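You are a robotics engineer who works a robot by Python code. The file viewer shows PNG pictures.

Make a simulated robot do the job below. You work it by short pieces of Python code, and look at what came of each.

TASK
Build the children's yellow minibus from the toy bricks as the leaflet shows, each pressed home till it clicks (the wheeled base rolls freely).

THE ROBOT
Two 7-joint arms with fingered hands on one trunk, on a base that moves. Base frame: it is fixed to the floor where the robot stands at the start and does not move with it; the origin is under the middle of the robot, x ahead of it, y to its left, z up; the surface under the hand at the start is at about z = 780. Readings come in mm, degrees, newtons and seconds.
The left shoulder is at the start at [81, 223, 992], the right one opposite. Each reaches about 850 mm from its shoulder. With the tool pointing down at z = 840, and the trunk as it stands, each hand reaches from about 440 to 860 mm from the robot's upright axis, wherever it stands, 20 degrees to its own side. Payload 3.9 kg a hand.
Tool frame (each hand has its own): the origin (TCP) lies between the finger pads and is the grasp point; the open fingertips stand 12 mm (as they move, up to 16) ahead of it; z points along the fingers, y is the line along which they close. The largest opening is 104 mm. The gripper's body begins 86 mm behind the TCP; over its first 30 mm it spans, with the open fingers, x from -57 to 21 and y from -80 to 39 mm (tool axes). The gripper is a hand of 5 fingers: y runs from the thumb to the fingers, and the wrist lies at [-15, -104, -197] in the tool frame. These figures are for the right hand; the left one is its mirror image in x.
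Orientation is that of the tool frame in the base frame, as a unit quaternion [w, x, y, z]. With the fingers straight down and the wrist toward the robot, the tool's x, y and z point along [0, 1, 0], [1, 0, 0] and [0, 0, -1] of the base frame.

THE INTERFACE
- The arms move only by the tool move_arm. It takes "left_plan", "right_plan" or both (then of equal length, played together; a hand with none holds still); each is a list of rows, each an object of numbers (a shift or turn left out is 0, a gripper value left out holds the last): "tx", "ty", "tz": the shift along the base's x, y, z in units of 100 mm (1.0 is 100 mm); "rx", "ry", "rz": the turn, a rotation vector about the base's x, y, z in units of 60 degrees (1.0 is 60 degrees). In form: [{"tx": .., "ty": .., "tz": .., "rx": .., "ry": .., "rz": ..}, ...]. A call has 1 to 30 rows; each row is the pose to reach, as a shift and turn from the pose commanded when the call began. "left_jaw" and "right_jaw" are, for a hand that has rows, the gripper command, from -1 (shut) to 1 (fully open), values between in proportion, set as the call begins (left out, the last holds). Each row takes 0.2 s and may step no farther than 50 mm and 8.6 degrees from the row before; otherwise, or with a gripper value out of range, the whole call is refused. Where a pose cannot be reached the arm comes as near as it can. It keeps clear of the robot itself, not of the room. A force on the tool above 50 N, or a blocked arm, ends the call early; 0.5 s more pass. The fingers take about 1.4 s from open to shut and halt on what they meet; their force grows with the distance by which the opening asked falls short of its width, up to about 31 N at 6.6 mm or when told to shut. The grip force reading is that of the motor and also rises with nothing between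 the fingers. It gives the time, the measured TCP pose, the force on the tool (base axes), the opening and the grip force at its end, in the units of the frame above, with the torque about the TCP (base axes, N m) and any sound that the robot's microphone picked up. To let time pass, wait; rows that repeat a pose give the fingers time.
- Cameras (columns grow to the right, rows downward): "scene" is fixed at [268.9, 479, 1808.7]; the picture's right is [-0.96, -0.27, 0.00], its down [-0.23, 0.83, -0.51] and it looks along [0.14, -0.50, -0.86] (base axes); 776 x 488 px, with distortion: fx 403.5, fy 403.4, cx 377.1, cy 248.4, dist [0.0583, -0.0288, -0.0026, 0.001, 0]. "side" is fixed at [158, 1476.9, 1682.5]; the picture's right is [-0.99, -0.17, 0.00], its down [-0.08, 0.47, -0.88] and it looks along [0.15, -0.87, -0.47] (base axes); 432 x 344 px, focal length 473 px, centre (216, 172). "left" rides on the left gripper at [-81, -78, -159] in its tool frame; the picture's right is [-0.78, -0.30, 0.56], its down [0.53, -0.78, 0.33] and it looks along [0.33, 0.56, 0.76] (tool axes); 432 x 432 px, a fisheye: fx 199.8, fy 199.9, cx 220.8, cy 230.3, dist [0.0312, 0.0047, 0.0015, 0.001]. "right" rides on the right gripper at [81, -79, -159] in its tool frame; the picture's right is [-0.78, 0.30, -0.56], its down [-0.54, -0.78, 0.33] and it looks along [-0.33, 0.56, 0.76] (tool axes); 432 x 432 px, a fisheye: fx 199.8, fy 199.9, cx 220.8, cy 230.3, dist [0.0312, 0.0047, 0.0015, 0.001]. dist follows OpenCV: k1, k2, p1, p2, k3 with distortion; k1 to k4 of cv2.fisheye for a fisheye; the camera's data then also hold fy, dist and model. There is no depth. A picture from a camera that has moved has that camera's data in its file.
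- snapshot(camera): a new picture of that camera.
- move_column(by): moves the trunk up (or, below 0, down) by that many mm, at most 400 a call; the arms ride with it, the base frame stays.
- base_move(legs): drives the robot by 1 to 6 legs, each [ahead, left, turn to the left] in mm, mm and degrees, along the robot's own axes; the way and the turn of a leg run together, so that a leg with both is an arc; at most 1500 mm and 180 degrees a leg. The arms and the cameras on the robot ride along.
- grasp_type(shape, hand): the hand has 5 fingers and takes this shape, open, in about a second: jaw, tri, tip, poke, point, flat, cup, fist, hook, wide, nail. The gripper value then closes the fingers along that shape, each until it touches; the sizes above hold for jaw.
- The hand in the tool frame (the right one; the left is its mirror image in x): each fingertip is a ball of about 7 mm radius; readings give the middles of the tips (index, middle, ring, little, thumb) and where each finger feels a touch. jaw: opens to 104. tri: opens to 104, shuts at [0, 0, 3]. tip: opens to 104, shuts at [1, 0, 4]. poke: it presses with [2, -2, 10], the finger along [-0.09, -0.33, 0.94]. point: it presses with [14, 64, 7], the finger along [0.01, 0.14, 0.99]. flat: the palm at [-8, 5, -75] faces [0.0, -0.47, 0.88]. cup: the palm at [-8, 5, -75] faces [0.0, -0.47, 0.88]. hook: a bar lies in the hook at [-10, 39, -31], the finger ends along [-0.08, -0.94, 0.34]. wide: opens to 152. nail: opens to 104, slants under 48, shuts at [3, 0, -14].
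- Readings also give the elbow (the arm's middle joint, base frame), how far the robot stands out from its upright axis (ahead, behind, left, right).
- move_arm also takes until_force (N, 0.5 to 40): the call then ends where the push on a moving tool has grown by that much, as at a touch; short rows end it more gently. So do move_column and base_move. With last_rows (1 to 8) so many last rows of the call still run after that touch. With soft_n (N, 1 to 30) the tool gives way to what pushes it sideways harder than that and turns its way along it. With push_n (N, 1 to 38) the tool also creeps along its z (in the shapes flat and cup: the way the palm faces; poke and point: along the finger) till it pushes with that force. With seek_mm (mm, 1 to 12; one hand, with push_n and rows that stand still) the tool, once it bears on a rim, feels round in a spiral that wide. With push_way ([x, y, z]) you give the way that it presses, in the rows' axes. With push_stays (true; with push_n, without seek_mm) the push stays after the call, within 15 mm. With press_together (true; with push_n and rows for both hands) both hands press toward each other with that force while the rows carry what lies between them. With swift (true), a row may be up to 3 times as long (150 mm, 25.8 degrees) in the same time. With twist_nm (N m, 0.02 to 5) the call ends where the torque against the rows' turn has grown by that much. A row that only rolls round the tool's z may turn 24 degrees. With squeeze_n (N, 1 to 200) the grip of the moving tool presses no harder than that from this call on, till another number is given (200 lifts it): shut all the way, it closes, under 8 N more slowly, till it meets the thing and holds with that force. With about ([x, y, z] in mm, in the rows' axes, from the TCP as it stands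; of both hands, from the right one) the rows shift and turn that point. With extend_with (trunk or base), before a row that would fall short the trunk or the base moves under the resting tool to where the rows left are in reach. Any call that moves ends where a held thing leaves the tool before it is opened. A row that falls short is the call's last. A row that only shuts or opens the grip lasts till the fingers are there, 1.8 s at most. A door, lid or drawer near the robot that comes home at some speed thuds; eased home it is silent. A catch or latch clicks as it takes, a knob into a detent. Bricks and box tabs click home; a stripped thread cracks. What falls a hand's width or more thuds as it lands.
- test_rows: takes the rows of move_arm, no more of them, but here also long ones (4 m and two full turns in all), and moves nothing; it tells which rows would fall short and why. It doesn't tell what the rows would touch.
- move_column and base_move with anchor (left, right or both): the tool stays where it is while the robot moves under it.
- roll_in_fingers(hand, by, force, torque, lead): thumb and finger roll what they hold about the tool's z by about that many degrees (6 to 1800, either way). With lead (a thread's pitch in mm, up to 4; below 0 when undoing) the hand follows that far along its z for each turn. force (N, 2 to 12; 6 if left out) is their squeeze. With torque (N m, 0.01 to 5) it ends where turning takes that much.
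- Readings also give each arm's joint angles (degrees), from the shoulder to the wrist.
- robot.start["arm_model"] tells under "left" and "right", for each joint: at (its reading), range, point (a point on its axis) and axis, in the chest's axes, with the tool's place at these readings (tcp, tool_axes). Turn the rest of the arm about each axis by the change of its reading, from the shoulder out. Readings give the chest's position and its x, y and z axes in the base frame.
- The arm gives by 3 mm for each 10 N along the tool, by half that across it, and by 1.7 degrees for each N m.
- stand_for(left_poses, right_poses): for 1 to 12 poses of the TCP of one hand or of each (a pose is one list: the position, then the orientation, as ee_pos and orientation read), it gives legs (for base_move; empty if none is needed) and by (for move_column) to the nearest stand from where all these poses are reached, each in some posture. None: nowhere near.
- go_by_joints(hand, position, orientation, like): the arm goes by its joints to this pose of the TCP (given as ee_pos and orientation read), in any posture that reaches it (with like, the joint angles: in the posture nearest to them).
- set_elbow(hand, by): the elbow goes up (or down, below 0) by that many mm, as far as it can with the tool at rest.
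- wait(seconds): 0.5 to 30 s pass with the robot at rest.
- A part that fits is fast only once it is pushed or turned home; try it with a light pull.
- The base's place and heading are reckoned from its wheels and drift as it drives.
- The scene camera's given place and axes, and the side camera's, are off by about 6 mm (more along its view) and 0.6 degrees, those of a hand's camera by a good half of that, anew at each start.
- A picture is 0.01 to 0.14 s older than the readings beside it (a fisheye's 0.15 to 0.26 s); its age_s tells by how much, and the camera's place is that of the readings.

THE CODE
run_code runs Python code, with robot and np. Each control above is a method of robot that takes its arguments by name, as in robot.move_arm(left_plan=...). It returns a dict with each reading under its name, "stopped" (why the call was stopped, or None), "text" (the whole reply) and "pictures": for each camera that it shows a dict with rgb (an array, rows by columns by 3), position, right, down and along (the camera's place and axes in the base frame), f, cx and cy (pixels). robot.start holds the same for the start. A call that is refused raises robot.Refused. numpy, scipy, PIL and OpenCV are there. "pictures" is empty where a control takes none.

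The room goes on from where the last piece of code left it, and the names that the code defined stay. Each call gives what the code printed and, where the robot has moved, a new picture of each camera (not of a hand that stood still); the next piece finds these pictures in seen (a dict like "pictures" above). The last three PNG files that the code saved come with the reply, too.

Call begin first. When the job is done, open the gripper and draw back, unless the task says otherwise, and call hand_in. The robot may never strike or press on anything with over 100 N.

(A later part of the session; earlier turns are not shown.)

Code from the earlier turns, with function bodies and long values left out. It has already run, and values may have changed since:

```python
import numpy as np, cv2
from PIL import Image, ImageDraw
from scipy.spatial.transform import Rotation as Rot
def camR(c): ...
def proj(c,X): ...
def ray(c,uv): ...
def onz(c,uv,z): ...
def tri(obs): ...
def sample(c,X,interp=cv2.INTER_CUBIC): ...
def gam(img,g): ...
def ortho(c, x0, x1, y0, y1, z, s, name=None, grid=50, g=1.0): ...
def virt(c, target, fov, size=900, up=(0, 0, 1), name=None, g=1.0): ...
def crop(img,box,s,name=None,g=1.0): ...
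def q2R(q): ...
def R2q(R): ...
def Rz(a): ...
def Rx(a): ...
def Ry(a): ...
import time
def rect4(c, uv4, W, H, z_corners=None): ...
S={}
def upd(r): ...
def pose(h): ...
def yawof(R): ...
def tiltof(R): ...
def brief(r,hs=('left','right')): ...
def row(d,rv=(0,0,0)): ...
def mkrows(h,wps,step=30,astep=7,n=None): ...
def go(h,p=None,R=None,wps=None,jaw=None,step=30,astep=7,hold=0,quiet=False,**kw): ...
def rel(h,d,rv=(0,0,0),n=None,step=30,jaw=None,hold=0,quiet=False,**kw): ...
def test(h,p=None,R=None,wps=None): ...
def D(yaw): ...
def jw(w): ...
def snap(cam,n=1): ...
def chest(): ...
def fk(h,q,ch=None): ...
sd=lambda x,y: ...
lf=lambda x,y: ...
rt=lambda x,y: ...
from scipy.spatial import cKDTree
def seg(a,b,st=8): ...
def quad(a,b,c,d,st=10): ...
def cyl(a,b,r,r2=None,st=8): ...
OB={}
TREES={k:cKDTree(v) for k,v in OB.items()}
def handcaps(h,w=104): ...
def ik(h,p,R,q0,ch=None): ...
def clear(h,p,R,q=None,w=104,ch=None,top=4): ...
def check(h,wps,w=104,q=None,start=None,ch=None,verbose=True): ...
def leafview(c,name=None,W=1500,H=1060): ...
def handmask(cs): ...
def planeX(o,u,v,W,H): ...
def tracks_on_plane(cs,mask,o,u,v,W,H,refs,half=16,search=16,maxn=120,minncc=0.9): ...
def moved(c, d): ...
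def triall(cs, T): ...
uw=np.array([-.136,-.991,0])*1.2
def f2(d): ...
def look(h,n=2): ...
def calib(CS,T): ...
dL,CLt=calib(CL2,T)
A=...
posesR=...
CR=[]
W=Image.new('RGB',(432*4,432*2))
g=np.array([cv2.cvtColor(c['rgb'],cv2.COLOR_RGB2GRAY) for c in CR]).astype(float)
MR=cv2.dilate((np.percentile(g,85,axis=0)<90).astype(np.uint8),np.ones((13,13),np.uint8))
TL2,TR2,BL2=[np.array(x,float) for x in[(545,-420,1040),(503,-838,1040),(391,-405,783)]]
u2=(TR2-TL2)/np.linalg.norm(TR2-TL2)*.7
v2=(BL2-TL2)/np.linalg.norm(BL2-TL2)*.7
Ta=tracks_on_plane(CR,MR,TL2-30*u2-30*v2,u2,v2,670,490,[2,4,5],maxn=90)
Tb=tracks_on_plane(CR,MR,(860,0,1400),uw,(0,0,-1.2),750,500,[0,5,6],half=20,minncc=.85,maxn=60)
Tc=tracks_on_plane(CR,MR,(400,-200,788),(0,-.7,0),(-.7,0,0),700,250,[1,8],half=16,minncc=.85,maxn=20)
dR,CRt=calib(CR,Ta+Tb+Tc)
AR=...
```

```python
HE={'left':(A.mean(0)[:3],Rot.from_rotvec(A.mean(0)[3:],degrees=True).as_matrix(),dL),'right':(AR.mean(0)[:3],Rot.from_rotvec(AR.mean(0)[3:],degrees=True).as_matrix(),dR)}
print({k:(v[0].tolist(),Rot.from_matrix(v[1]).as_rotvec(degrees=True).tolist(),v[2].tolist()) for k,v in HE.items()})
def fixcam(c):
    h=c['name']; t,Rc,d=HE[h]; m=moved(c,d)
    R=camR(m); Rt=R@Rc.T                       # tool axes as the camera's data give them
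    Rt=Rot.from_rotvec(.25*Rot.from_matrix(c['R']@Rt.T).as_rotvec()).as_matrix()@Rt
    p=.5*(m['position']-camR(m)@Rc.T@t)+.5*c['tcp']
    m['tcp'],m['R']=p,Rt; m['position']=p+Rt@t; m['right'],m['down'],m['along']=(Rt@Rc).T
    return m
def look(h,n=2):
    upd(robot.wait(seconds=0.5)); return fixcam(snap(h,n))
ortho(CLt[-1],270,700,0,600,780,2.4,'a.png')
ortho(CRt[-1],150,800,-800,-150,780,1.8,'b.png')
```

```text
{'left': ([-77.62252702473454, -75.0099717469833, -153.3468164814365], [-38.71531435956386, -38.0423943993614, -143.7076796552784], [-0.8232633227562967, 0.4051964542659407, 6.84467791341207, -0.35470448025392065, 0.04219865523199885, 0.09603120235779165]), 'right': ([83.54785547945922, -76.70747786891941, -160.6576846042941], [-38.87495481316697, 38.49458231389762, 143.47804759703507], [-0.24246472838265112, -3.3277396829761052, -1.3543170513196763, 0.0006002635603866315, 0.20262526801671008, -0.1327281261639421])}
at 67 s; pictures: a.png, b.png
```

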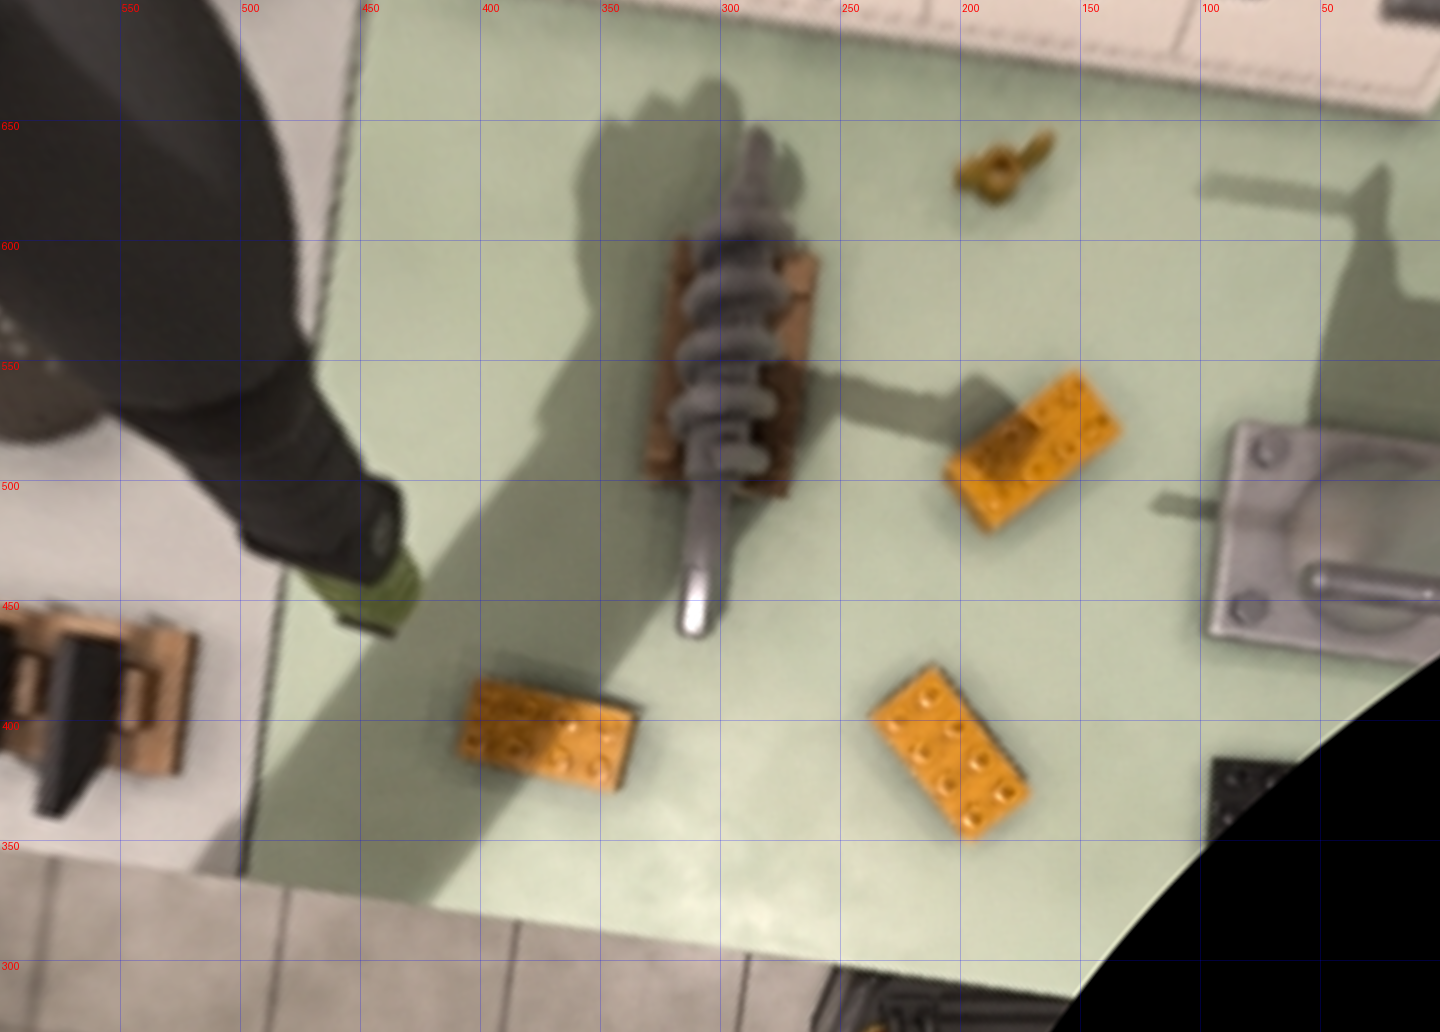

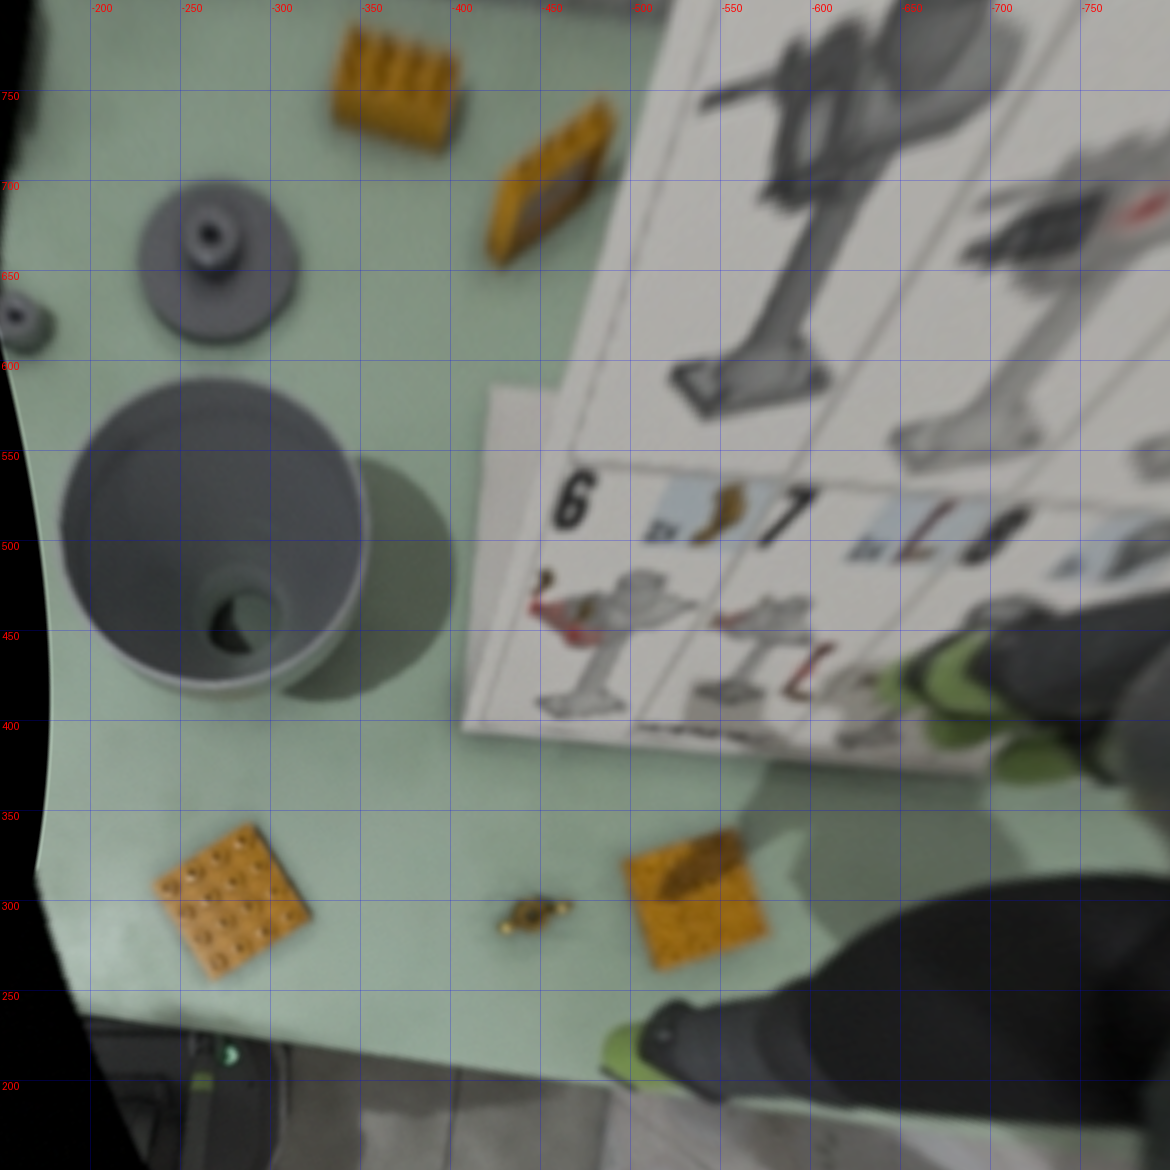

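```python
lib5=r'''
from scipy.ndimage import gaussian_filter
DIM=dict(pitch=16.,gap=.2,hb=19.2,hp=4.8,hw=38.4,sr=4.7,sh=4.4,zt=780.,base_lo=17.,base_hi=27.,wr=14.,wx=50.,wy0=34.5,wy1=46.,wfx=8.,wft=6.,wfb=9.,sill=0)
def prims(kind,d=None):
    d=d or DIM; P=d['pitch']; g=d['gap']/2
    def blk(nx,ny,z0,z1): return [('box',(-nx*P/2+g,-ny*P/2+g,z0),(nx*P/2-g,ny*P/2-g,z1),0),('studs',nx,ny,z1)]
    if kind=='brick': return blk(4,2,0,d['hb'])
    if kind=='plate': return blk(4,4,0,d['hp'])
    if kind=='win':
        a=2*P-g; b=P/2-g; H=d['hw']
        return [('box',(-a,-b,0),(a,b,d['wfb']),0),('box',(-a,-b,H-d['wft']),(a,b,H),0),('box',(-a,-b,0),(-a+d['wfx'],b,H),0),('box',(a-d['wfx'],-b,0),(a,b,H),0),('box',(-a+1,-1,1),(a-1,1,H-1),1),('studs',4,1,H)]
    if kind=='base':
        return blk(8,4,d['base_lo'],d['base_hi'])+[('wheel',sx*d['wx'],sy*d['wy0'],sy*d['wy1'],d['wr']) for sx in(-1,1) for sy in(-1,1)]
NL=16
def cast(objs,o,dirs,d=None):
    # objs: (kind, colour class, R, t); gives a label for each ray
    d=d or DIM; N=len(dirs); best=np.full(N,np.inf,np.float32); lab=np.full(N,-1,np.int16); P=d['pitch']
    for kind,cc,R,t in objs:
        oo=((o-t)@R).astype(np.float32); dall=dirs@R.astype(np.float32)
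        rad=85 if kind=='base' else 50; cen=np.float32([0,0,15 if kind!='plate' else 4])-oo
        idx=np.nonzero(cen@cen-(dall@cen)**2<rad*rad)[0]
        if not len(idx): continue
        dd=dall[idx]; dd[np.abs(dd)<1e-7]=1e-7; dx,dy,dz=[np.ascontiguousarray(dd[:,k]) for k in range(3)]; b=best[idx]; l=lab[idx]; inv=[1/dx,1/dy,1/dz]
        for pr in prims(kind,d):
            if pr[0]=='box':
                t0=[(np.float32(pr[1][k])-oo[k])*inv[k] for k in range(3)]; t1=[(np.float32(pr[2][k])-oo[k])*inv[k] for k in range(3)]
                tn=[np.minimum(a,c) for a,c in zip(t0,t1)]; tf=np.minimum(np.minimum(np.maximum(t0[0],t1[0]),np.maximum(t0[1],t1[1])),np.maximum(t0[2],t1[2]))
                tt=np.maximum(np.maximum(tn[0],tn[1]),tn[2]); m=np.nonzero((tt<tf)&(tt>0)&(tt<b-1e-3))[0]
                if pr[3]==1: f=np.full(len(m),10)
                else:
                    wd=dirs[idx[m]]; ax=np.where(tn[2][m]==tt[m],2,np.where(tn[0][m]==tt[m],0,1))
                    n=-np.sign(dd[m,ax])[:,None]*R.T[ax]
                    f=np.where(ax==2,0,1+(np.floor((np.arctan2(n[:,1],n[:,0])-AZ0[0])/(np.pi/2)+.5).astype(int)%4))
                b[m]=tt[m]; l[m]=cc*NL+f
            elif pr[0]=='studs':
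                _,nx,ny,z0=pr
                for k,zz in enumerate(np.linspace(z0+d['sh'],z0+.4,5)):
                    tt=(np.float32(zz)-oo[2])*inv[2]; x=oo[0]+tt*dx+np.float32(nx*P/2); y=oo[1]+tt*dy+np.float32(ny*P/2)
                    m=np.nonzero((x>0)&(x<nx*P)&(y>0)&(y<ny*P)&(tt>0)&(tt<b))[0]
                    ex=x[m]%P-P/2; ey=y[m]%P-P/2; mm=ex*ex+ey*ey<d['sr']**2; m=m[mm]
                    b[m]=tt[m]
                    if k==0: l[m]=cc*NL+5
                    else:
                        wx=R[0,0]*ex[mm]+R[0,1]*ey[mm]; wy=R[1,0]*ex[mm]+R[1,1]*ey[mm]
                        l[m]=cc*NL+6+(np.floor(np.arctan2(wy,wx)/(np.pi/2)+.5).astype(int)%4)
            elif pr[0]=='wheel':
                _,cx,y0,y1,r=pr; ox=oo[0]-cx; oz=oo[2]-r; A=dx*dx+dz*dz; B=ox*dx+oz*dz; disc=B*B-A*(ox*ox+oz*oz-r*r)
                m=np.nonzero(disc>0)[0]; sq=np.sqrt(disc[m]); ta=(-B[m]-sq)/A[m]; tb=(-B[m]+sq)/A[m]
                u0=(y0-oo[1])*inv[1][m]; u1=(y1-oo[1])*inv[1][m]; un=np.minimum(u0,u1); tt=np.maximum(ta,un); ok=(tt<np.minimum(tb,np.maximum(u0,u1)))&(tt<b[m])
                side=(un>ta)[ok]; m=m[ok]; tt=tt[ok]; b[m]=tt
                hub=(ox+tt*dx[m])**2+(oz+tt*dz[m])**2<(.55*r)**2
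                l[m]=cc*NL+np.where(side,np.where(hub,13,12),11)
        best[idx]=b; lab[idx]=l
    return lab
AZ0=[0.]
def corners(objs,d=None):
    out=[]
    for kind,cc,R,t in objs:
        pr=prims(kind,d); lo=np.min([p[1] for p in pr if p[0]=='box'],0); hi=np.max([p[2] for p in pr if p[0]=='box'],0)+[0,0,4.5]
        if kind=='base': lo=np.array([-64,-47,0]); hi=np.array([64,47,hi[2]])
        out+=[t+R@np.array([x,y,z]) for x in(lo[0],0,hi[0]) for y in(lo[1],hi[1]) for z in(lo[2],hi[2])]
    return np.array(out)
BLUR={'left':.85,'right':1.15,None:.7}
class View:
    def __init__(s,c,objs,pad=9,mask=None,ss=3):
        s.c=c; uv=proj(c,corners(objs)); H,W=c['rgb'].shape[:2]
        s.x0,s.y0=np.maximum(np.floor(uv.min(0))-pad,0).astype(int); s.x1,s.y1=np.minimum(np.ceil(uv.max(0))+pad,[W,H]).astype(int)
        s.w,s.h=s.x1-s.x0,s.y1-s.y0; s.ss=ss
        g=(np.arange(s.w*ss)+.5)/ss-.5+s.x0; k=(np.arange(s.h*ss)+.5)/ss-.5+s.y0
        uv=np.stack(np.meshgrid(g,k),-1); uv=uv+(np.random.RandomState(0).rand(*uv.shape)-.5)/ss
        s.dirs=ray(c,uv).reshape(-1,3).astype(np.float32); s.sig=BLUR[c.get('name')]
        s.img=c['rgb'][s.y0:s.y1,s.x0:s.x1].astype(np.float32); s.I=s.bp(s.img).reshape(-1,3)
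        yy,xx=np.mgrid[s.y0:s.y1,s.x0:s.x1]; s.m=np.ones((s.h,s.w),bool)
        if c.get('model')=='fisheye': s.m&=cv2.erode((c['rgb'].max(2)>3).astype(np.uint8)|(np.hypot(*(np.mgrid[:H,:W]-np.array([c['cy'],c['cx']])[:,None,None]))<215).astype(np.uint8),np.ones((9,9),np.uint8))[s.y0:s.y1,s.x0:s.x1]>0
        if mask is not None: s.m&=mask[s.y0:s.y1,s.x0:s.x1]==0
        s.m[:3]=s.m[-3:]=False; s.m[:,:3]=s.m[:,-3:]=False; s.m=s.m.ravel(); s.labs=None
    def bp(s,a): return cv2.GaussianBlur(a,(0,0),.5)-cv2.GaussianBlur(a,(0,0),1.8)
    def maps(s,objs,d=None,setl=False):
        lab=cast(objs,np.asarray(s.c['position']),s.dirs,d).reshape(s.h*s.ss,s.w*s.ss)
        if setl: s.labs=[l for l,n in zip(*np.unique(lab,return_counts=True)) if l>=0 and n>3*s.ss**2]
        M=[s.bp(cv2.GaussianBlur(cv2.resize((lab==l).astype(np.float32),(s.w,s.h),interpolation=cv2.INTER_AREA),(0,0),s.sig)).ravel() for l in s.labs]
        return np.array(M).T
def fit(views,fun,x0,steps,it=8,prior=None,verbose=False,dims=None):
    # fun(x,i)-> objs for view i ; dims(x)-> DIM
    x=np.array(x0,float); steps=np.array(steps,float); n=len(x)
    for k in range(it):
        JJ=[];rr=[]; 
        for i,v in enumerate(views):
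            M=v.maps(fun(x,i),dims(x) if dims else None,True); w=v.m.astype(np.float32)
            for _ in range(3):
                Mw=M*w[:,None]; C=np.linalg.solve(Mw.T@M+1e-3*np.eye(M.shape[1]),Mw.T@v.I); r=v.I-M@C
                w=v.m/(1+(r**2).sum(1)/(SC[0]**2))
            sw=np.sqrt(w)[:,None]; J=[]
            for j in range(n):
                e=np.zeros(n); e[j]=steps[j]
                G=(v.maps(fun(x+e,i),dims(x+e) if dims else None)-v.maps(fun(x-e,i),dims(x-e) if dims else None))@C/2
                G=G-M@np.linalg.solve((M*w[:,None]).T@M+1e-3*np.eye(M.shape[1]),(M*w[:,None]).T@G)
                J.append((G*sw).ravel())
            JJ.append(np.array(J).T); rr.append((r*sw).ravel()); v.r=r; v.wt=w; v.C=C; v.model=M@C
        J=np.vstack(JJ).astype(float); r=np.concatenate(rr); Hs=J.T@J/SIG2; g=J.T@r/SIG2
        if prior is not None:
            pw=(steps/np.array(prior[1],float))**2; Hs=Hs+np.diag(pw); g=g+pw*(np.array(prior[0])-x)/steps
        dx=np.linalg.solve(Hs+1e-6*np.eye(n),g)*1.3; dx=dx/max(1,np.abs(dx).max()/4); x=x+dx*steps
        if verbose: print(x,np.sqrt((r**2).mean()))
        if np.abs(dx).max()<.04: break
    fit.sd=np.sqrt(np.diag(np.linalg.inv(Hs+1e-6*np.eye(n))))*steps; fit.rms=np.sqrt((r**2).mean())
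    return x
SC=[10.]; SIG2=100.
def overlay(c,objs,s=6,pad=14,d=None,g=.7,box=None):
    uv=proj(c,corners(objs,d)); H,W=c['rgb'].shape[:2]
    x0,y0=np.maximum(np.floor(uv.min(0))-pad,0).astype(int); x1,y1=np.minimum(np.ceil(uv.max(0))+pad,[W,H]).astype(int)
    if box: x0,y0,x1,y1=box
    im=np.array(crop(c['rgb'],(x0,y0,x1,y1),s,g=g)); h,w=im.shape[:2]
    uv=np.stack(np.meshgrid((np.arange(w)+.5)/s-.5+x0,(np.arange(h)+.5)/s-.5+y0),-1)
    lab=cast([(k,i,R,t) for i,(k,cc,R,t) in enumerate(objs)],np.asarray(c['position']),ray(c,uv).reshape(-1,3).astype(np.float32),d).reshape(h,w)
    f=lab%NL; lab=np.where((lab>=0)&(f>=6)&(f<=9),lab-f+6,lab)
    e=np.zeros((h,w),bool); e[1:]|=lab[1:]!=lab[:-1]; e[:,1:]|=lab[:,1:]!=lab[:,:-1]
    out=im.copy(); out[e]=(.35*im[e]+.65*np.array([0,80,255])).astype(np.uint8)
    return out
def sheet(ims,name,maxw=1700):
    ims=[np.asarray(i) for i in ims]; rows=[[]]; w=0
    for i in ims:
        if w+i.shape[1]>maxw and rows[-1]: rows.append([]); w=0
        rows[-1].append(i); w+=i.shape[1]+4
    W=max(sum(i.shape[1]+4 for i in r) for r in rows); H=sum(max(i.shape[0] for i in r)+4 for r in rows)
    out=np.full((H,W,3),255,np.uint8); y=0
    for r in rows:
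        x=0
        for i in r: out[y:y+i.shape[0],x:x+i.shape[1]]=i; x+=i.shape[1]+4
        y+=max(i.shape[0] for i in r)+4
    Image.fromarray(out).save(name)
def flat(kind,x,y,yaw,z=None,cc=0): return (kind,cc,Rz(yaw),np.array([x,y,DIM['zt'] if z is None else z],float))
'''
open('lib5.py','w').write(lib5); exec(lib5)
t0=time.time()
o0=[flat('brick',395,367,79)]
cs=[CLt[i] for i in(2,3,4,5,6,9)]
V=[View(c,o0) for c in cs]
x=fit(V,lambda x,i:[flat('brick',*x)],[395,367,79,780],[.5,.5,1,.5],it=15); print(x,fit.sd,fit.rms,time.time()-t0)
dm=lambda x:{**DIM,'pitch':x[4],'hb':x[5],'sr':x[6],'sh':x[7]}
x=fit(V,lambda x,i:[flat('brick',*x[:4])],[*x,16,19.2,4.7,4.4],[.5,.5,1,.5,.2,.5,.3,.5],it=10,dims=dm); print(x,fit.sd,fit.rms,time.time()-t0)
sheet([overlay(c,[flat('brick',*x[:4])],d=dm(x),s=6,pad=8) for c in cs],'a.png')
```

```text
[394.96 367.94  76.78 777.75] [0.02 0.04 0.05 0.1 ] 2.835631625488339 3.3866569995880127
[394.43 368.81  76.79 760.38  16.23  35.03   4.92   5.08] [0.03 0.04 0.05 0.29 0.02 0.29 0.03 0.2 ] 2.770397595021198 8.101391792297363
at 67 s; pictures: a.png
```

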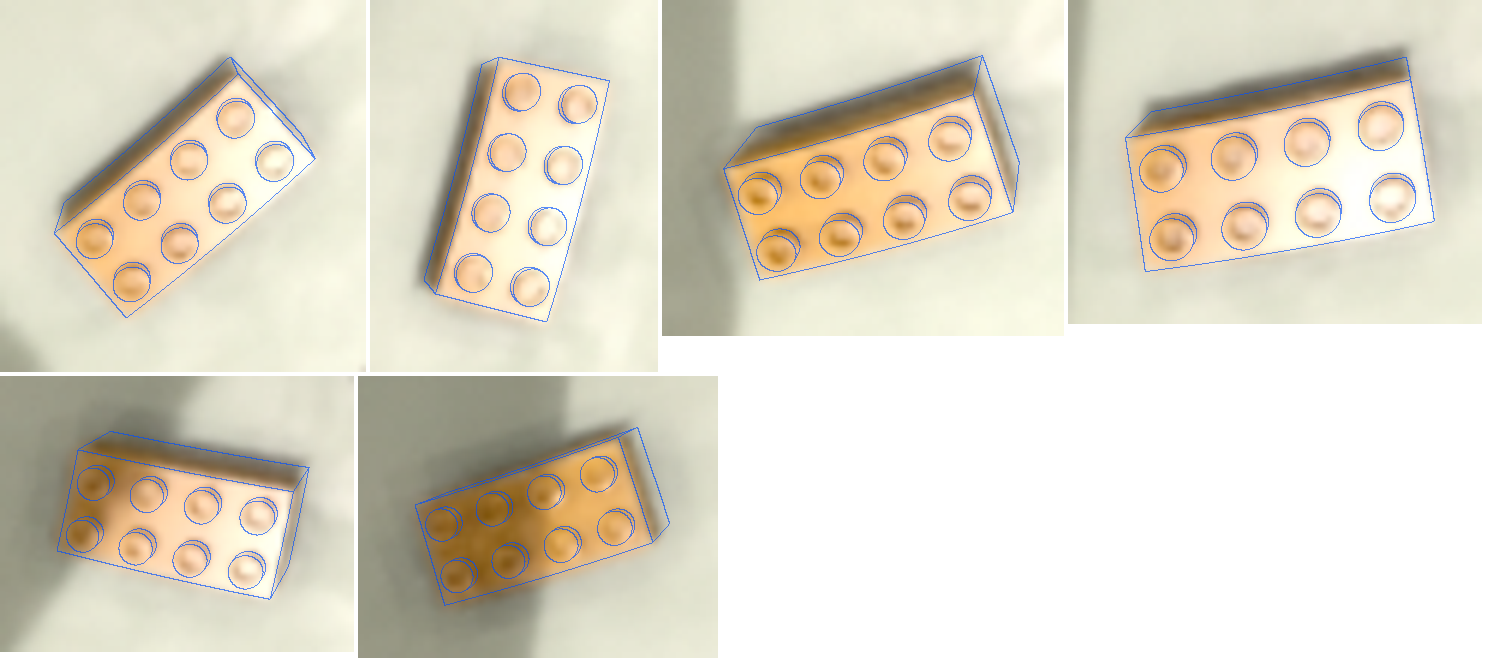

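```python
r=upd(robot.grasp_type(shape='tri',hand='left')); print(S['left_fingertips'],S['left_grip_width'])
ims=[]
for w in(84,64,32,16):
    r=rel('left',(0,0,0),n=1,jaw=jw(w),quiet=True); c=look('left'); ims.append(crop(c['rgb'],(130,170,310,370),2.3,g=.7))
    print(w,S['left_grip_width'],S['left_fingertips'],S['left_gripper_force'])
r=rel('left',(0,0,0),n=1,jaw=jw(84),quiet=True)
r=upd(robot.grasp_type(shape='tri',hand='right')); print(S['right_fingertips'],S['right_grip_width'])
sheet(ims,'a.png')
```

```text
[[-9.4, 58.1, 2.9], [9.4, 58.7, 3.8], [24.4, -6.3, -50.0], [36.9, -9.2, -54.9], [0.4, -59.3, 1.9]] 102.1
84 85.3 [[-8.9, 49.1, 3.5], [9.1, 49.9, 3.7], [24.8, -6.6, -55.0], [36.0, -8.5, -62.4], [-0.1, -50.5, 2.9]] 0.1
64 64.4 [[-9.1, 38.3, 4.0], [8.7, 39.0, 4.5], [24.8, -6.6, -55.0], [36.3, -7.4, -61.7], [-0.1, -39.4, 2.6]] 0.1
32 31.1 [[-9.1, 23.4, 4.3], [9.5, 22.9, 4.2], [24.8, -6.6, -55.0], [37.2, -8.3, -61.4], [0.4, -23.9, 3.0]] 0.0
16 14.6 [[-9.2, 14.9, 4.5], [9.2, 14.3, 4.0], [25.8, -7.1, -56.3], [35.7, -7.9, -61.9], [0.5, -16.5, 3.1]] 0.0
[[7.9, 58.6, 2.8], [-9.1, 59.5, 3.9], [-24.7, -7.9, -52.0], [-36.7, -9.0, -56.8], [-0.8, -59.3, 1.6]] 102.0
at 78 s; pictures: scene, left, side, a.png
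```

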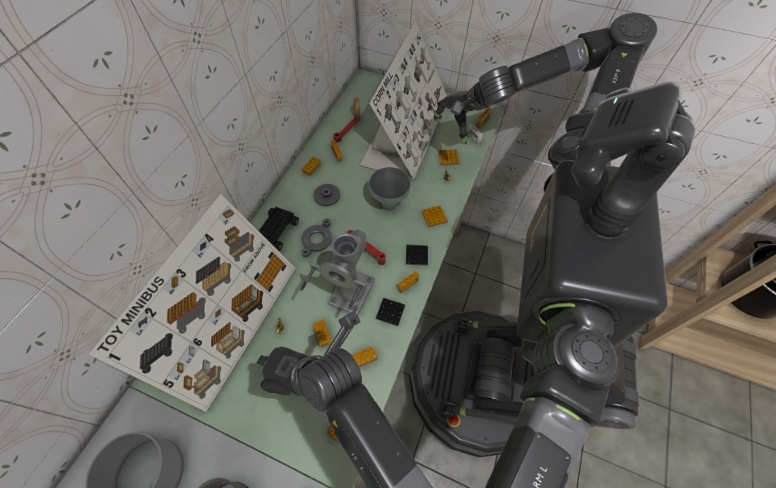

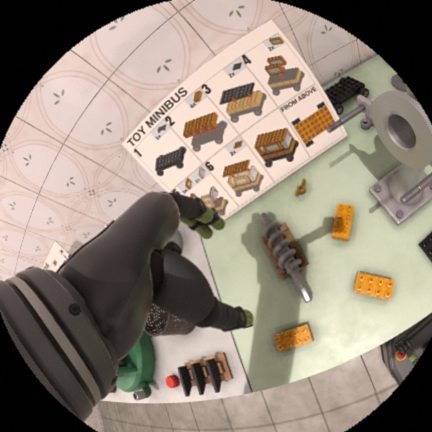

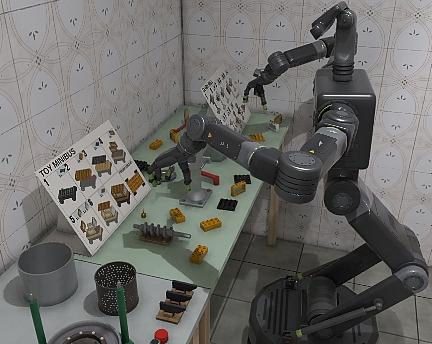

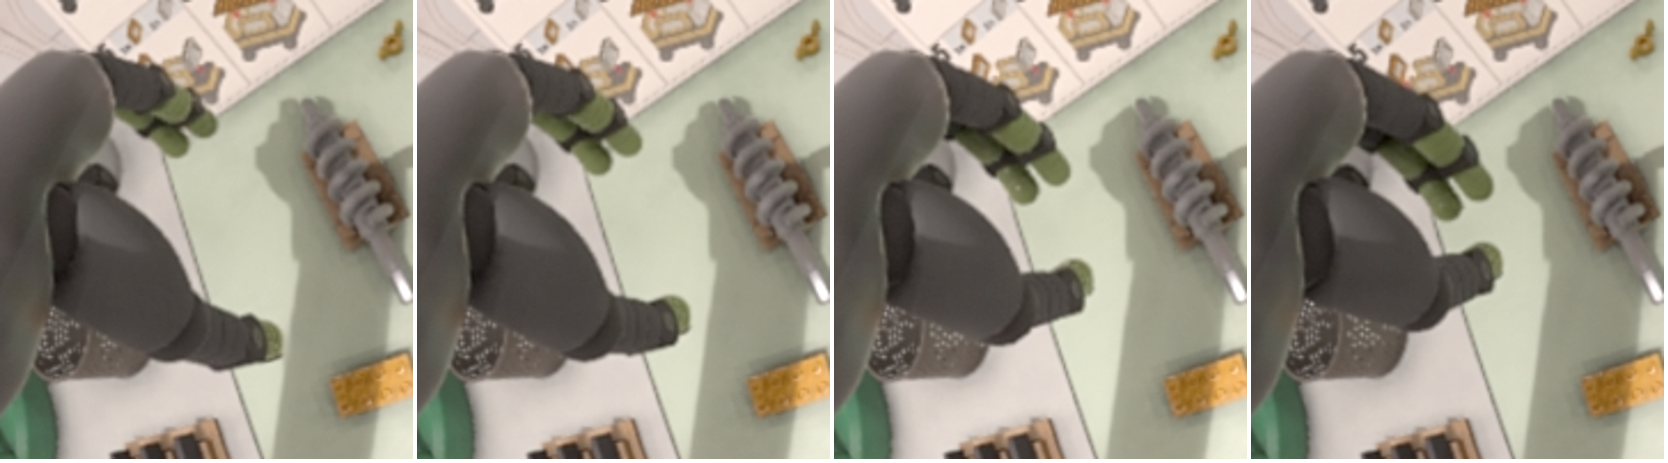

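```python
sc=snap('scene'); sd_=snap('side')
print('shelf foot',onz(sc,np.array([645,345.]),0),onz(sc,np.array([775,392.]),0))
print('robot base front',onz(sc,np.array([413,365.]),200),'left',onz(sc,np.array([490,455.]),200))
print('leg dir',onz(sd_,np.array([204,343.]),500),onz(sd_,np.array([204,343.]),400),onz(sd_,np.array([204,343.]),600))
OB['auger']=np.vstack([cyl((430,307,812),(620,283,812),8),cyl((495,298,812),(585,287,812),24),quad((501,331,790),(492,272,790),(594,259,790),(601,318,790))]); TREES['auger']=cKDTree(OB['auger'])
wps=[((330,-400,1080),D(-20)),((430,-190,1080),D(-8))]
q=check('right',wps)
cp,cR=chest(); ch2=(cp+[100,40,0],cR)
q=check('right',[((700,-130,1000),D(-8)),((755,-103,900),D(-8)),((762,-103,807),D(-8))],w=84,q=q,start=(np.array([530,-150,1080.]),D(-8)),ch=ch2)
```

```text
shelf foot [-731.35 -401.04    0.  ] [-1236.95  -334.09     0.  ]
robot base front [247.86  28.8  200.  ] left [-81.73 259.94 200.  ]
leg dir [375.31 438.46 500.  ] [393.69 350.65 400.  ] [356.93 526.28 600.  ]
to [ 330. -400. 1080.] err 0 q [59, 102, -33, 134, 81, -82, 57] el [-17, -543, 1205] [('millleaf', ('idx', 126)), ('hopper', ('idx', 167)), ('nut2', ('thumb', 207))]
to [ 430. -190. 1080.] err 0 q [80, 45, -49, 125, 61, -114, 69] el [263, -440, 1117] [('millleaf', ('ring', 132)), ('mill', ('idx', 169)), ('hopper', ('mid', 179))]
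to [ 700. -130. 1000.] err 0 q [77, 32, -59, 89, 45, -90, 53] el [402, -339, 1092] [('wall', ('idx', 74)), ('millleaf', ('upper', 111)), ('busleaf', ('idx', 112))]
to [ 755. -103.  900.] err 0 q [72, 23, -64, 71, 38, -75, 51] el [414, -290, 1057] [('wall', ('idx', 24)), ('busleaf', ('palm', 67)), ('ring', ('thumb', 96))]
to [ 762. -103.  807.] err 0 q [65, 19, -67, 62, 33, -64, 52] el [406, -273, 1021] [('wall', ('idx', 17)), ('busleaf', ('cam', 26)), ('ring', ('thumb', 38))]
at 78 s; pictures: none, as the robot has not moved
```

```python
go('right',wps=[((330,-400,1080),D(-20)),((430,-200,1080),D(-8))],step=40)
go('left',(430,350,1050),D(-8),step=40)
r=upd(robot.base_move(legs=[[110,50,0]])); brief(r); print(S['robot x, y, heading'],S['chest position'])
check('right',[((690,-130,980),D(-8))],w=84)
go('right',(690,-130,980),D(-8),jaw=jw(84))
cb=[look('right')]
ortho(cb[0],560,880,-520,60,800,2.6,'a.png',g=.6)
```

```text
R [ 432.1 -199.  1080.3] yaw -8.6 tilt 0.4 F [0.1, 0.1, -0.2] T [-0.01, 0.0, 0.0] w 102.0 gf 0.1 q [89, 50, -61, 126, 66, -106, 73] el [247, -466, 1158]
   right joints allow a turn about the tool's z of: [130.0, -220.0]
L [ 429.5  351.  1051.5] yaw -8.0 tilt 0.2 F [-0.1, 0.2, 1.2] T [-0.02, 0.0, 0.02] w 85.6 gf 0.0 q [105, 82, -86, 120, 81, -71, 31] el [89, 545, 1179]
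   left joints allow a turn about the tool's z of: [190.0, -150.0]
L [ 545.3  402.  1051. ] yaw -8.0 tilt 0.1 F [0.9, 0.5, 0.4] T [-0.05, 0.04, 0.0] w 85.6 gf 0.0 q [105, 82, -86, 119, 81, -71, 31] el [199, 599, 1177]
R [ 546.1 -147.9 1080.4] yaw -8.0 tilt 0.5 F [0.3, 0.4, 0.3] T [0.0, 0.0, -0.01] w 102.0 gf 0.0 q [89, 50, -61, 126, 66, -105, 72] el [361, -414, 1160]
[111.5, 54.0, 0.2] [99.5, 52.7, 1163.5]
to [ 690. -130.  980.] err 0 q [81, 39, -70, 97, 49, -85, 61] el [398, -361, 1114] [('wall', ('idx', 84)), ('busleaf', ('idx', 113)), ('mill', ('thumb', 114))]
R [ 687.5 -129.7  981.5] yaw -8.0 tilt 0.1 F [0.0, -0.7, 0.5] T [-0.01, -0.02, 0.05] w 84.9 gf 0.1 q [81, 39, -70, 97, 50, -86, 61] el [399, -363, 1110]
   right joints allow a turn about the tool's z of: [120.0, -140.0]
at 87 s; pictures: scene, right, left, side, a.png
```

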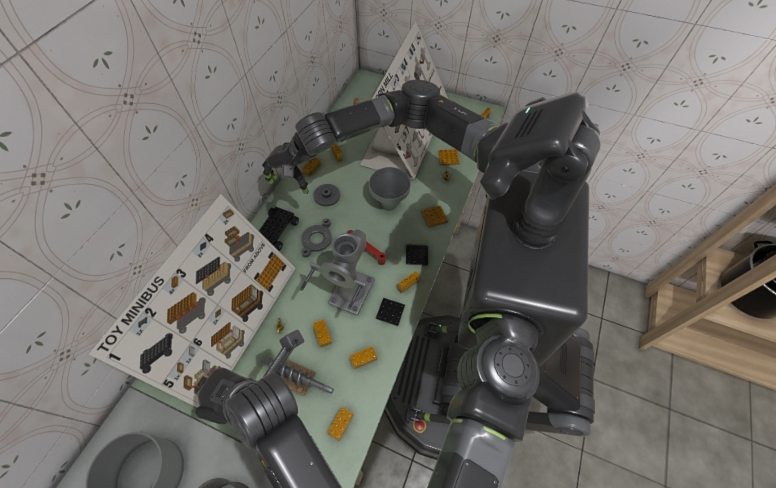

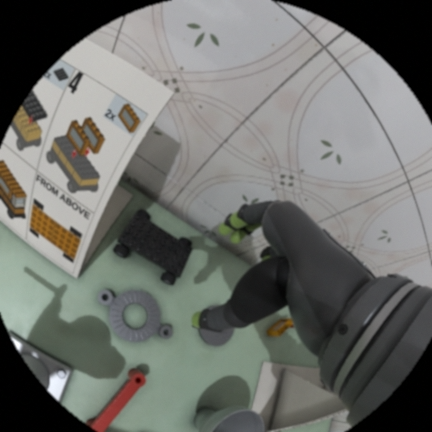

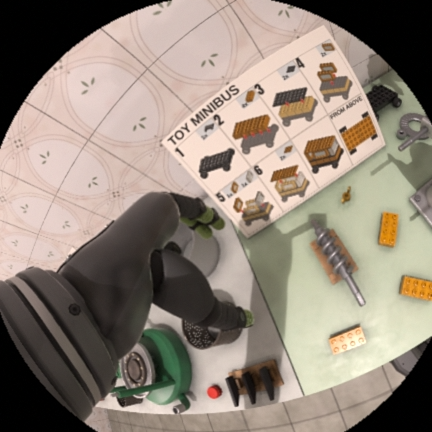

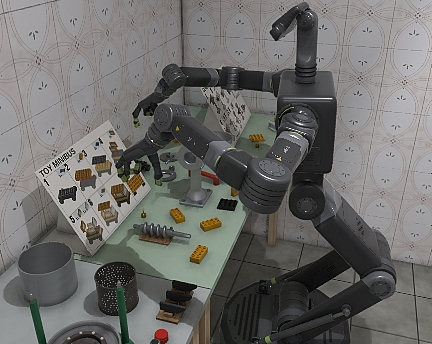

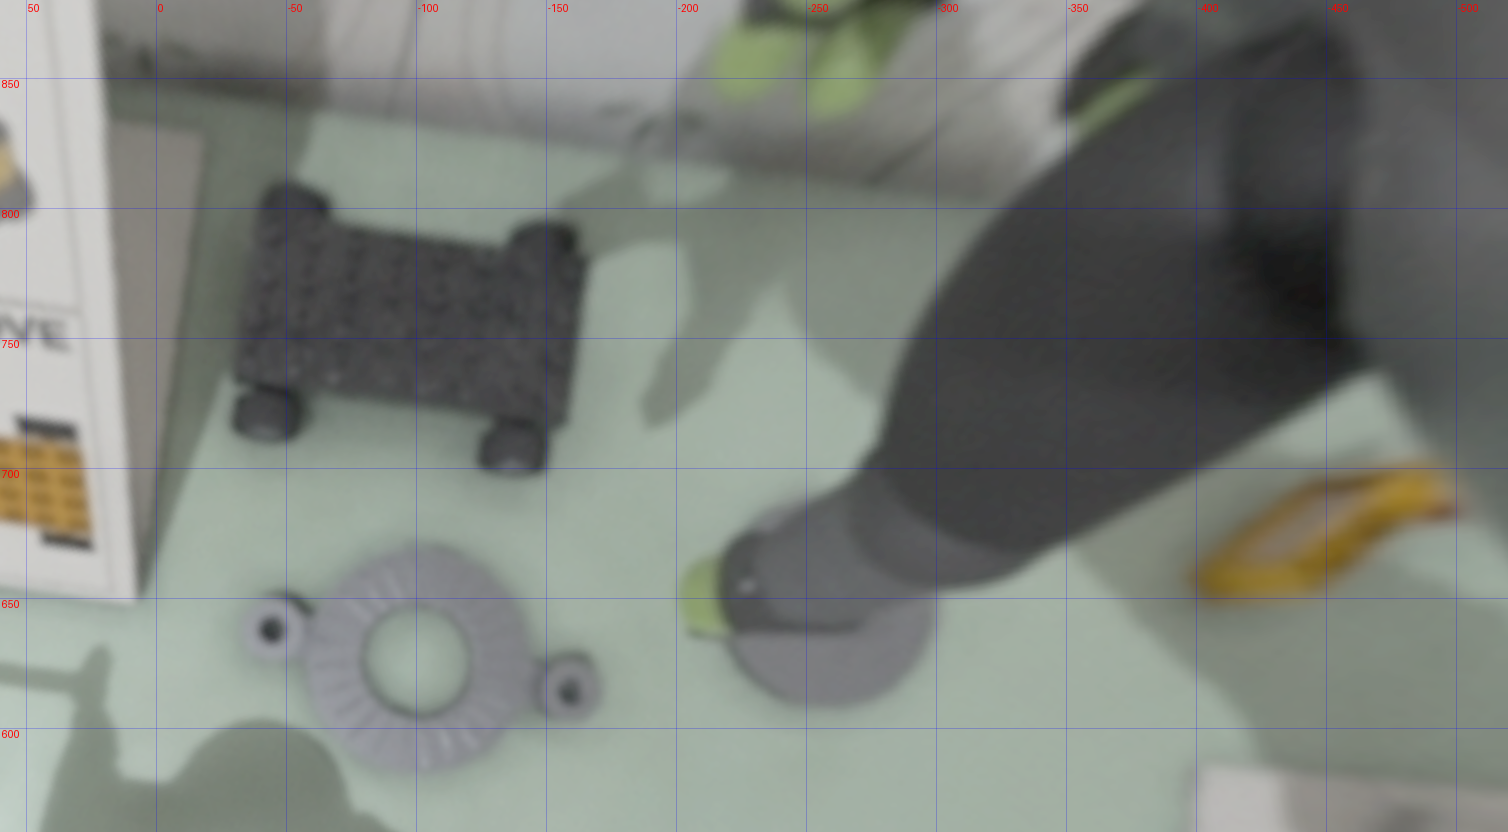

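```python
wps=[((700,-170,880),D(-8)),((735,-110,860),D(-8))]
check('right',wps,w=84)
for p,R in wps:
    go('right',p,R); cb.append(look('right'))
DIM['zt']=779.
o0=[flat('base',755,-95,82)]
V=[View(c,o0) for c in cb]
x=fit(V,lambda x,i:[flat('base',*x)],[755,-95,82],[.5,.5,.7],it=15); print(x,fit.sd,fit.rms)
dm=lambda x:{**DIM,'base_lo':x[3],'base_hi':x[4],'wr':x[5],'wx':x[6],'wy0':x[7],'wy1':x[8]}
x=fit(V,lambda x,i:[flat('base',*x[:3])],[*x,17,27,14,50,34.5,46],[.5,.5,.7,.7,.5,.5,.5,.5,.5],it=12,dims=dm); print(x,fit.sd,fit.rms)
sheet([overlay(c,[flat('base',*x[:3])],d=dm(x),s=4,pad=8,g=.5) for c in cb],'a.png')
```

```text
to [ 700. -170.  880.] err 0 q [71, 43, -74, 92, 43, -71, 60] el [373, -378, 1074] [('wall', ('idx', 69)), ('ring', ('thumb', 69)), ('millleaf', ('fore', 97))]
to [ 735. -110.  860.] err 0 q [72, 31, -75, 80, 40, -70, 61] el [410, -319, 1062] [('wall', ('mid', 43)), ('ring', ('thumb', 51)), ('busleaf', ('cam', 76))]
R [ 701.7 -171.   879.5] yaw -8.0 tilt 0.1 F [-0.1, -0.4, 0.4] T [0.02, 0.0, -0.01] w 84.9 gf 0.1 q [71, 42, -73, 92, 43, -72, 60] el [375, -375, 1071]
   right joints allow a turn about the tool's z of: [120.0, -120.0]
R [ 731.5 -110.1  860.2] yaw -8.0 tilt 0.0 F [0.1, -0.4, -0.2] T [0.0, -0.01, 0.01] w 84.9 gf 0.1 q [71, 31, -74, 82, 39, -71, 61] el [411, -320, 1060]
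   right joints allow a turn about the tool's z of: [90.0, -100.0]
[756.19 -98.13  82.27] [0.06 0.06 0.07] 1.9129446687832192
[755.25 -97.54  81.96  21.94  30.52  13.8   48.91  31.25  46.09] [0.07 0.05 0.05 0.38 0.14 0.06 0.06 0.37 0.08] 1.8298331425546144
at 91 s; pictures: scene, right, side, a.png
```

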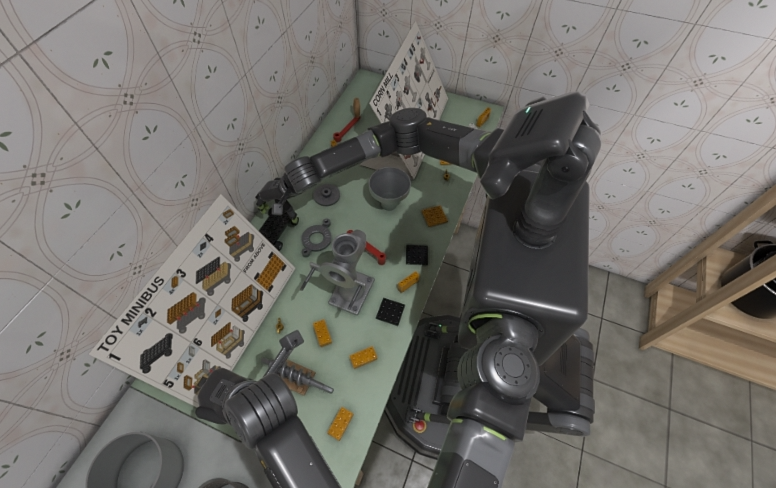

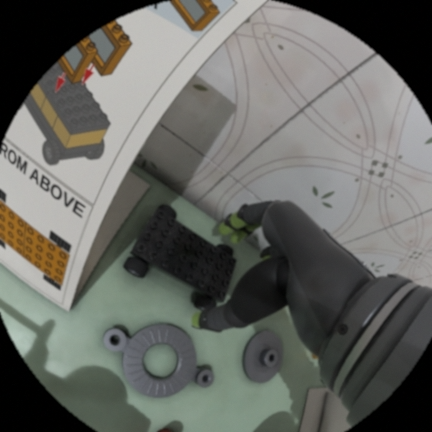

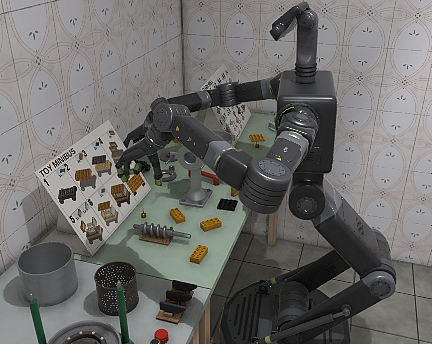

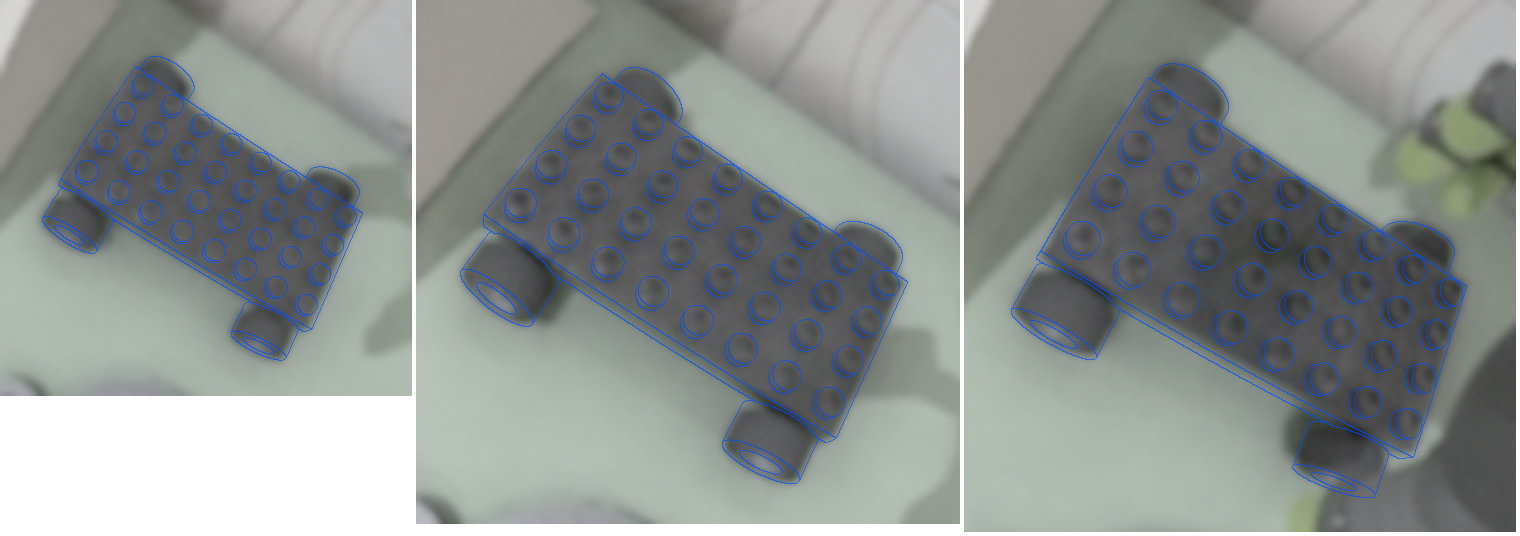

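```python
DIM.update(base_lo=21.,base_hi=30.5,wr=14.,wx=49.,wy0=34.,wy1=46.)
def fine(h,p,R,tol=.9,it=2,**kw):
    for i in range(it):
        pp,RR=pose(h)
        if np.linalg.norm(pp-p)<tol and np.linalg.norm(Rot.from_matrix(RR@R.T).as_rotvec(degrees=True))<.35: break
        r=go(h,p,R,quiet=True,**kw)
        if r['stopped']: break
go('right',(753,-97.5,835),D(-8),jaw=jw(80),step=15)
fine('right',np.array([755.3,-97.5,830]),D(-8))
c=look('right'); o=[flat('base',755.3,-97.5,82)]
x=fit([View(c,o)],lambda x,i:[flat('base',*x)],[755.3,-97.5,82],[.5,.5,.7]); print(x,c['tcp'])
r=go('right',(x[0],x[1],808.5),D(x[2]-90),step=8,until_force=4)
print(S['right_fingertips'])
c=look('right'); sheet([crop(c['rgb'],(110,170,310,370),4,g=.55)],'a.png')
```

```text
R [752.3 -96.5 835.4] yaw -7.9 tilt 0.5 F [0.4, 0.0, -0.3] T [-0.03, 0.04, 0.0] w 80.0 gf 0.0 q [71, 26, -76, 74, 38, -67, 60] el [420, -297, 1052]
   right joints allow a turn about the tool's z of: [70.0, -90.0]
[755.26 -98.4   81.99] [756.22 -99.92 831.21]
R [755.3 -98.1 807.4] yaw -8.4 tilt 0.5 F [0.3, -0.2, -0.1] T [0.01, -0.02, -0.03] w 80.0 gf 0.1 q [68, 25, -76, 70, 36, -64, 61] el [415, -291, 1041]
   right joints allow a turn about the tool's z of: [70.0, -80.0]
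[[8.4, 47.0, 3.7], [-10.1, 47.2, 3.8], [-25.3, -7.0, -55.0], [-36.8, -8.0, -61.1], [0.6, -48.4, 2.8]]
at 95 s; pictures: scene, right, side, a.png
```

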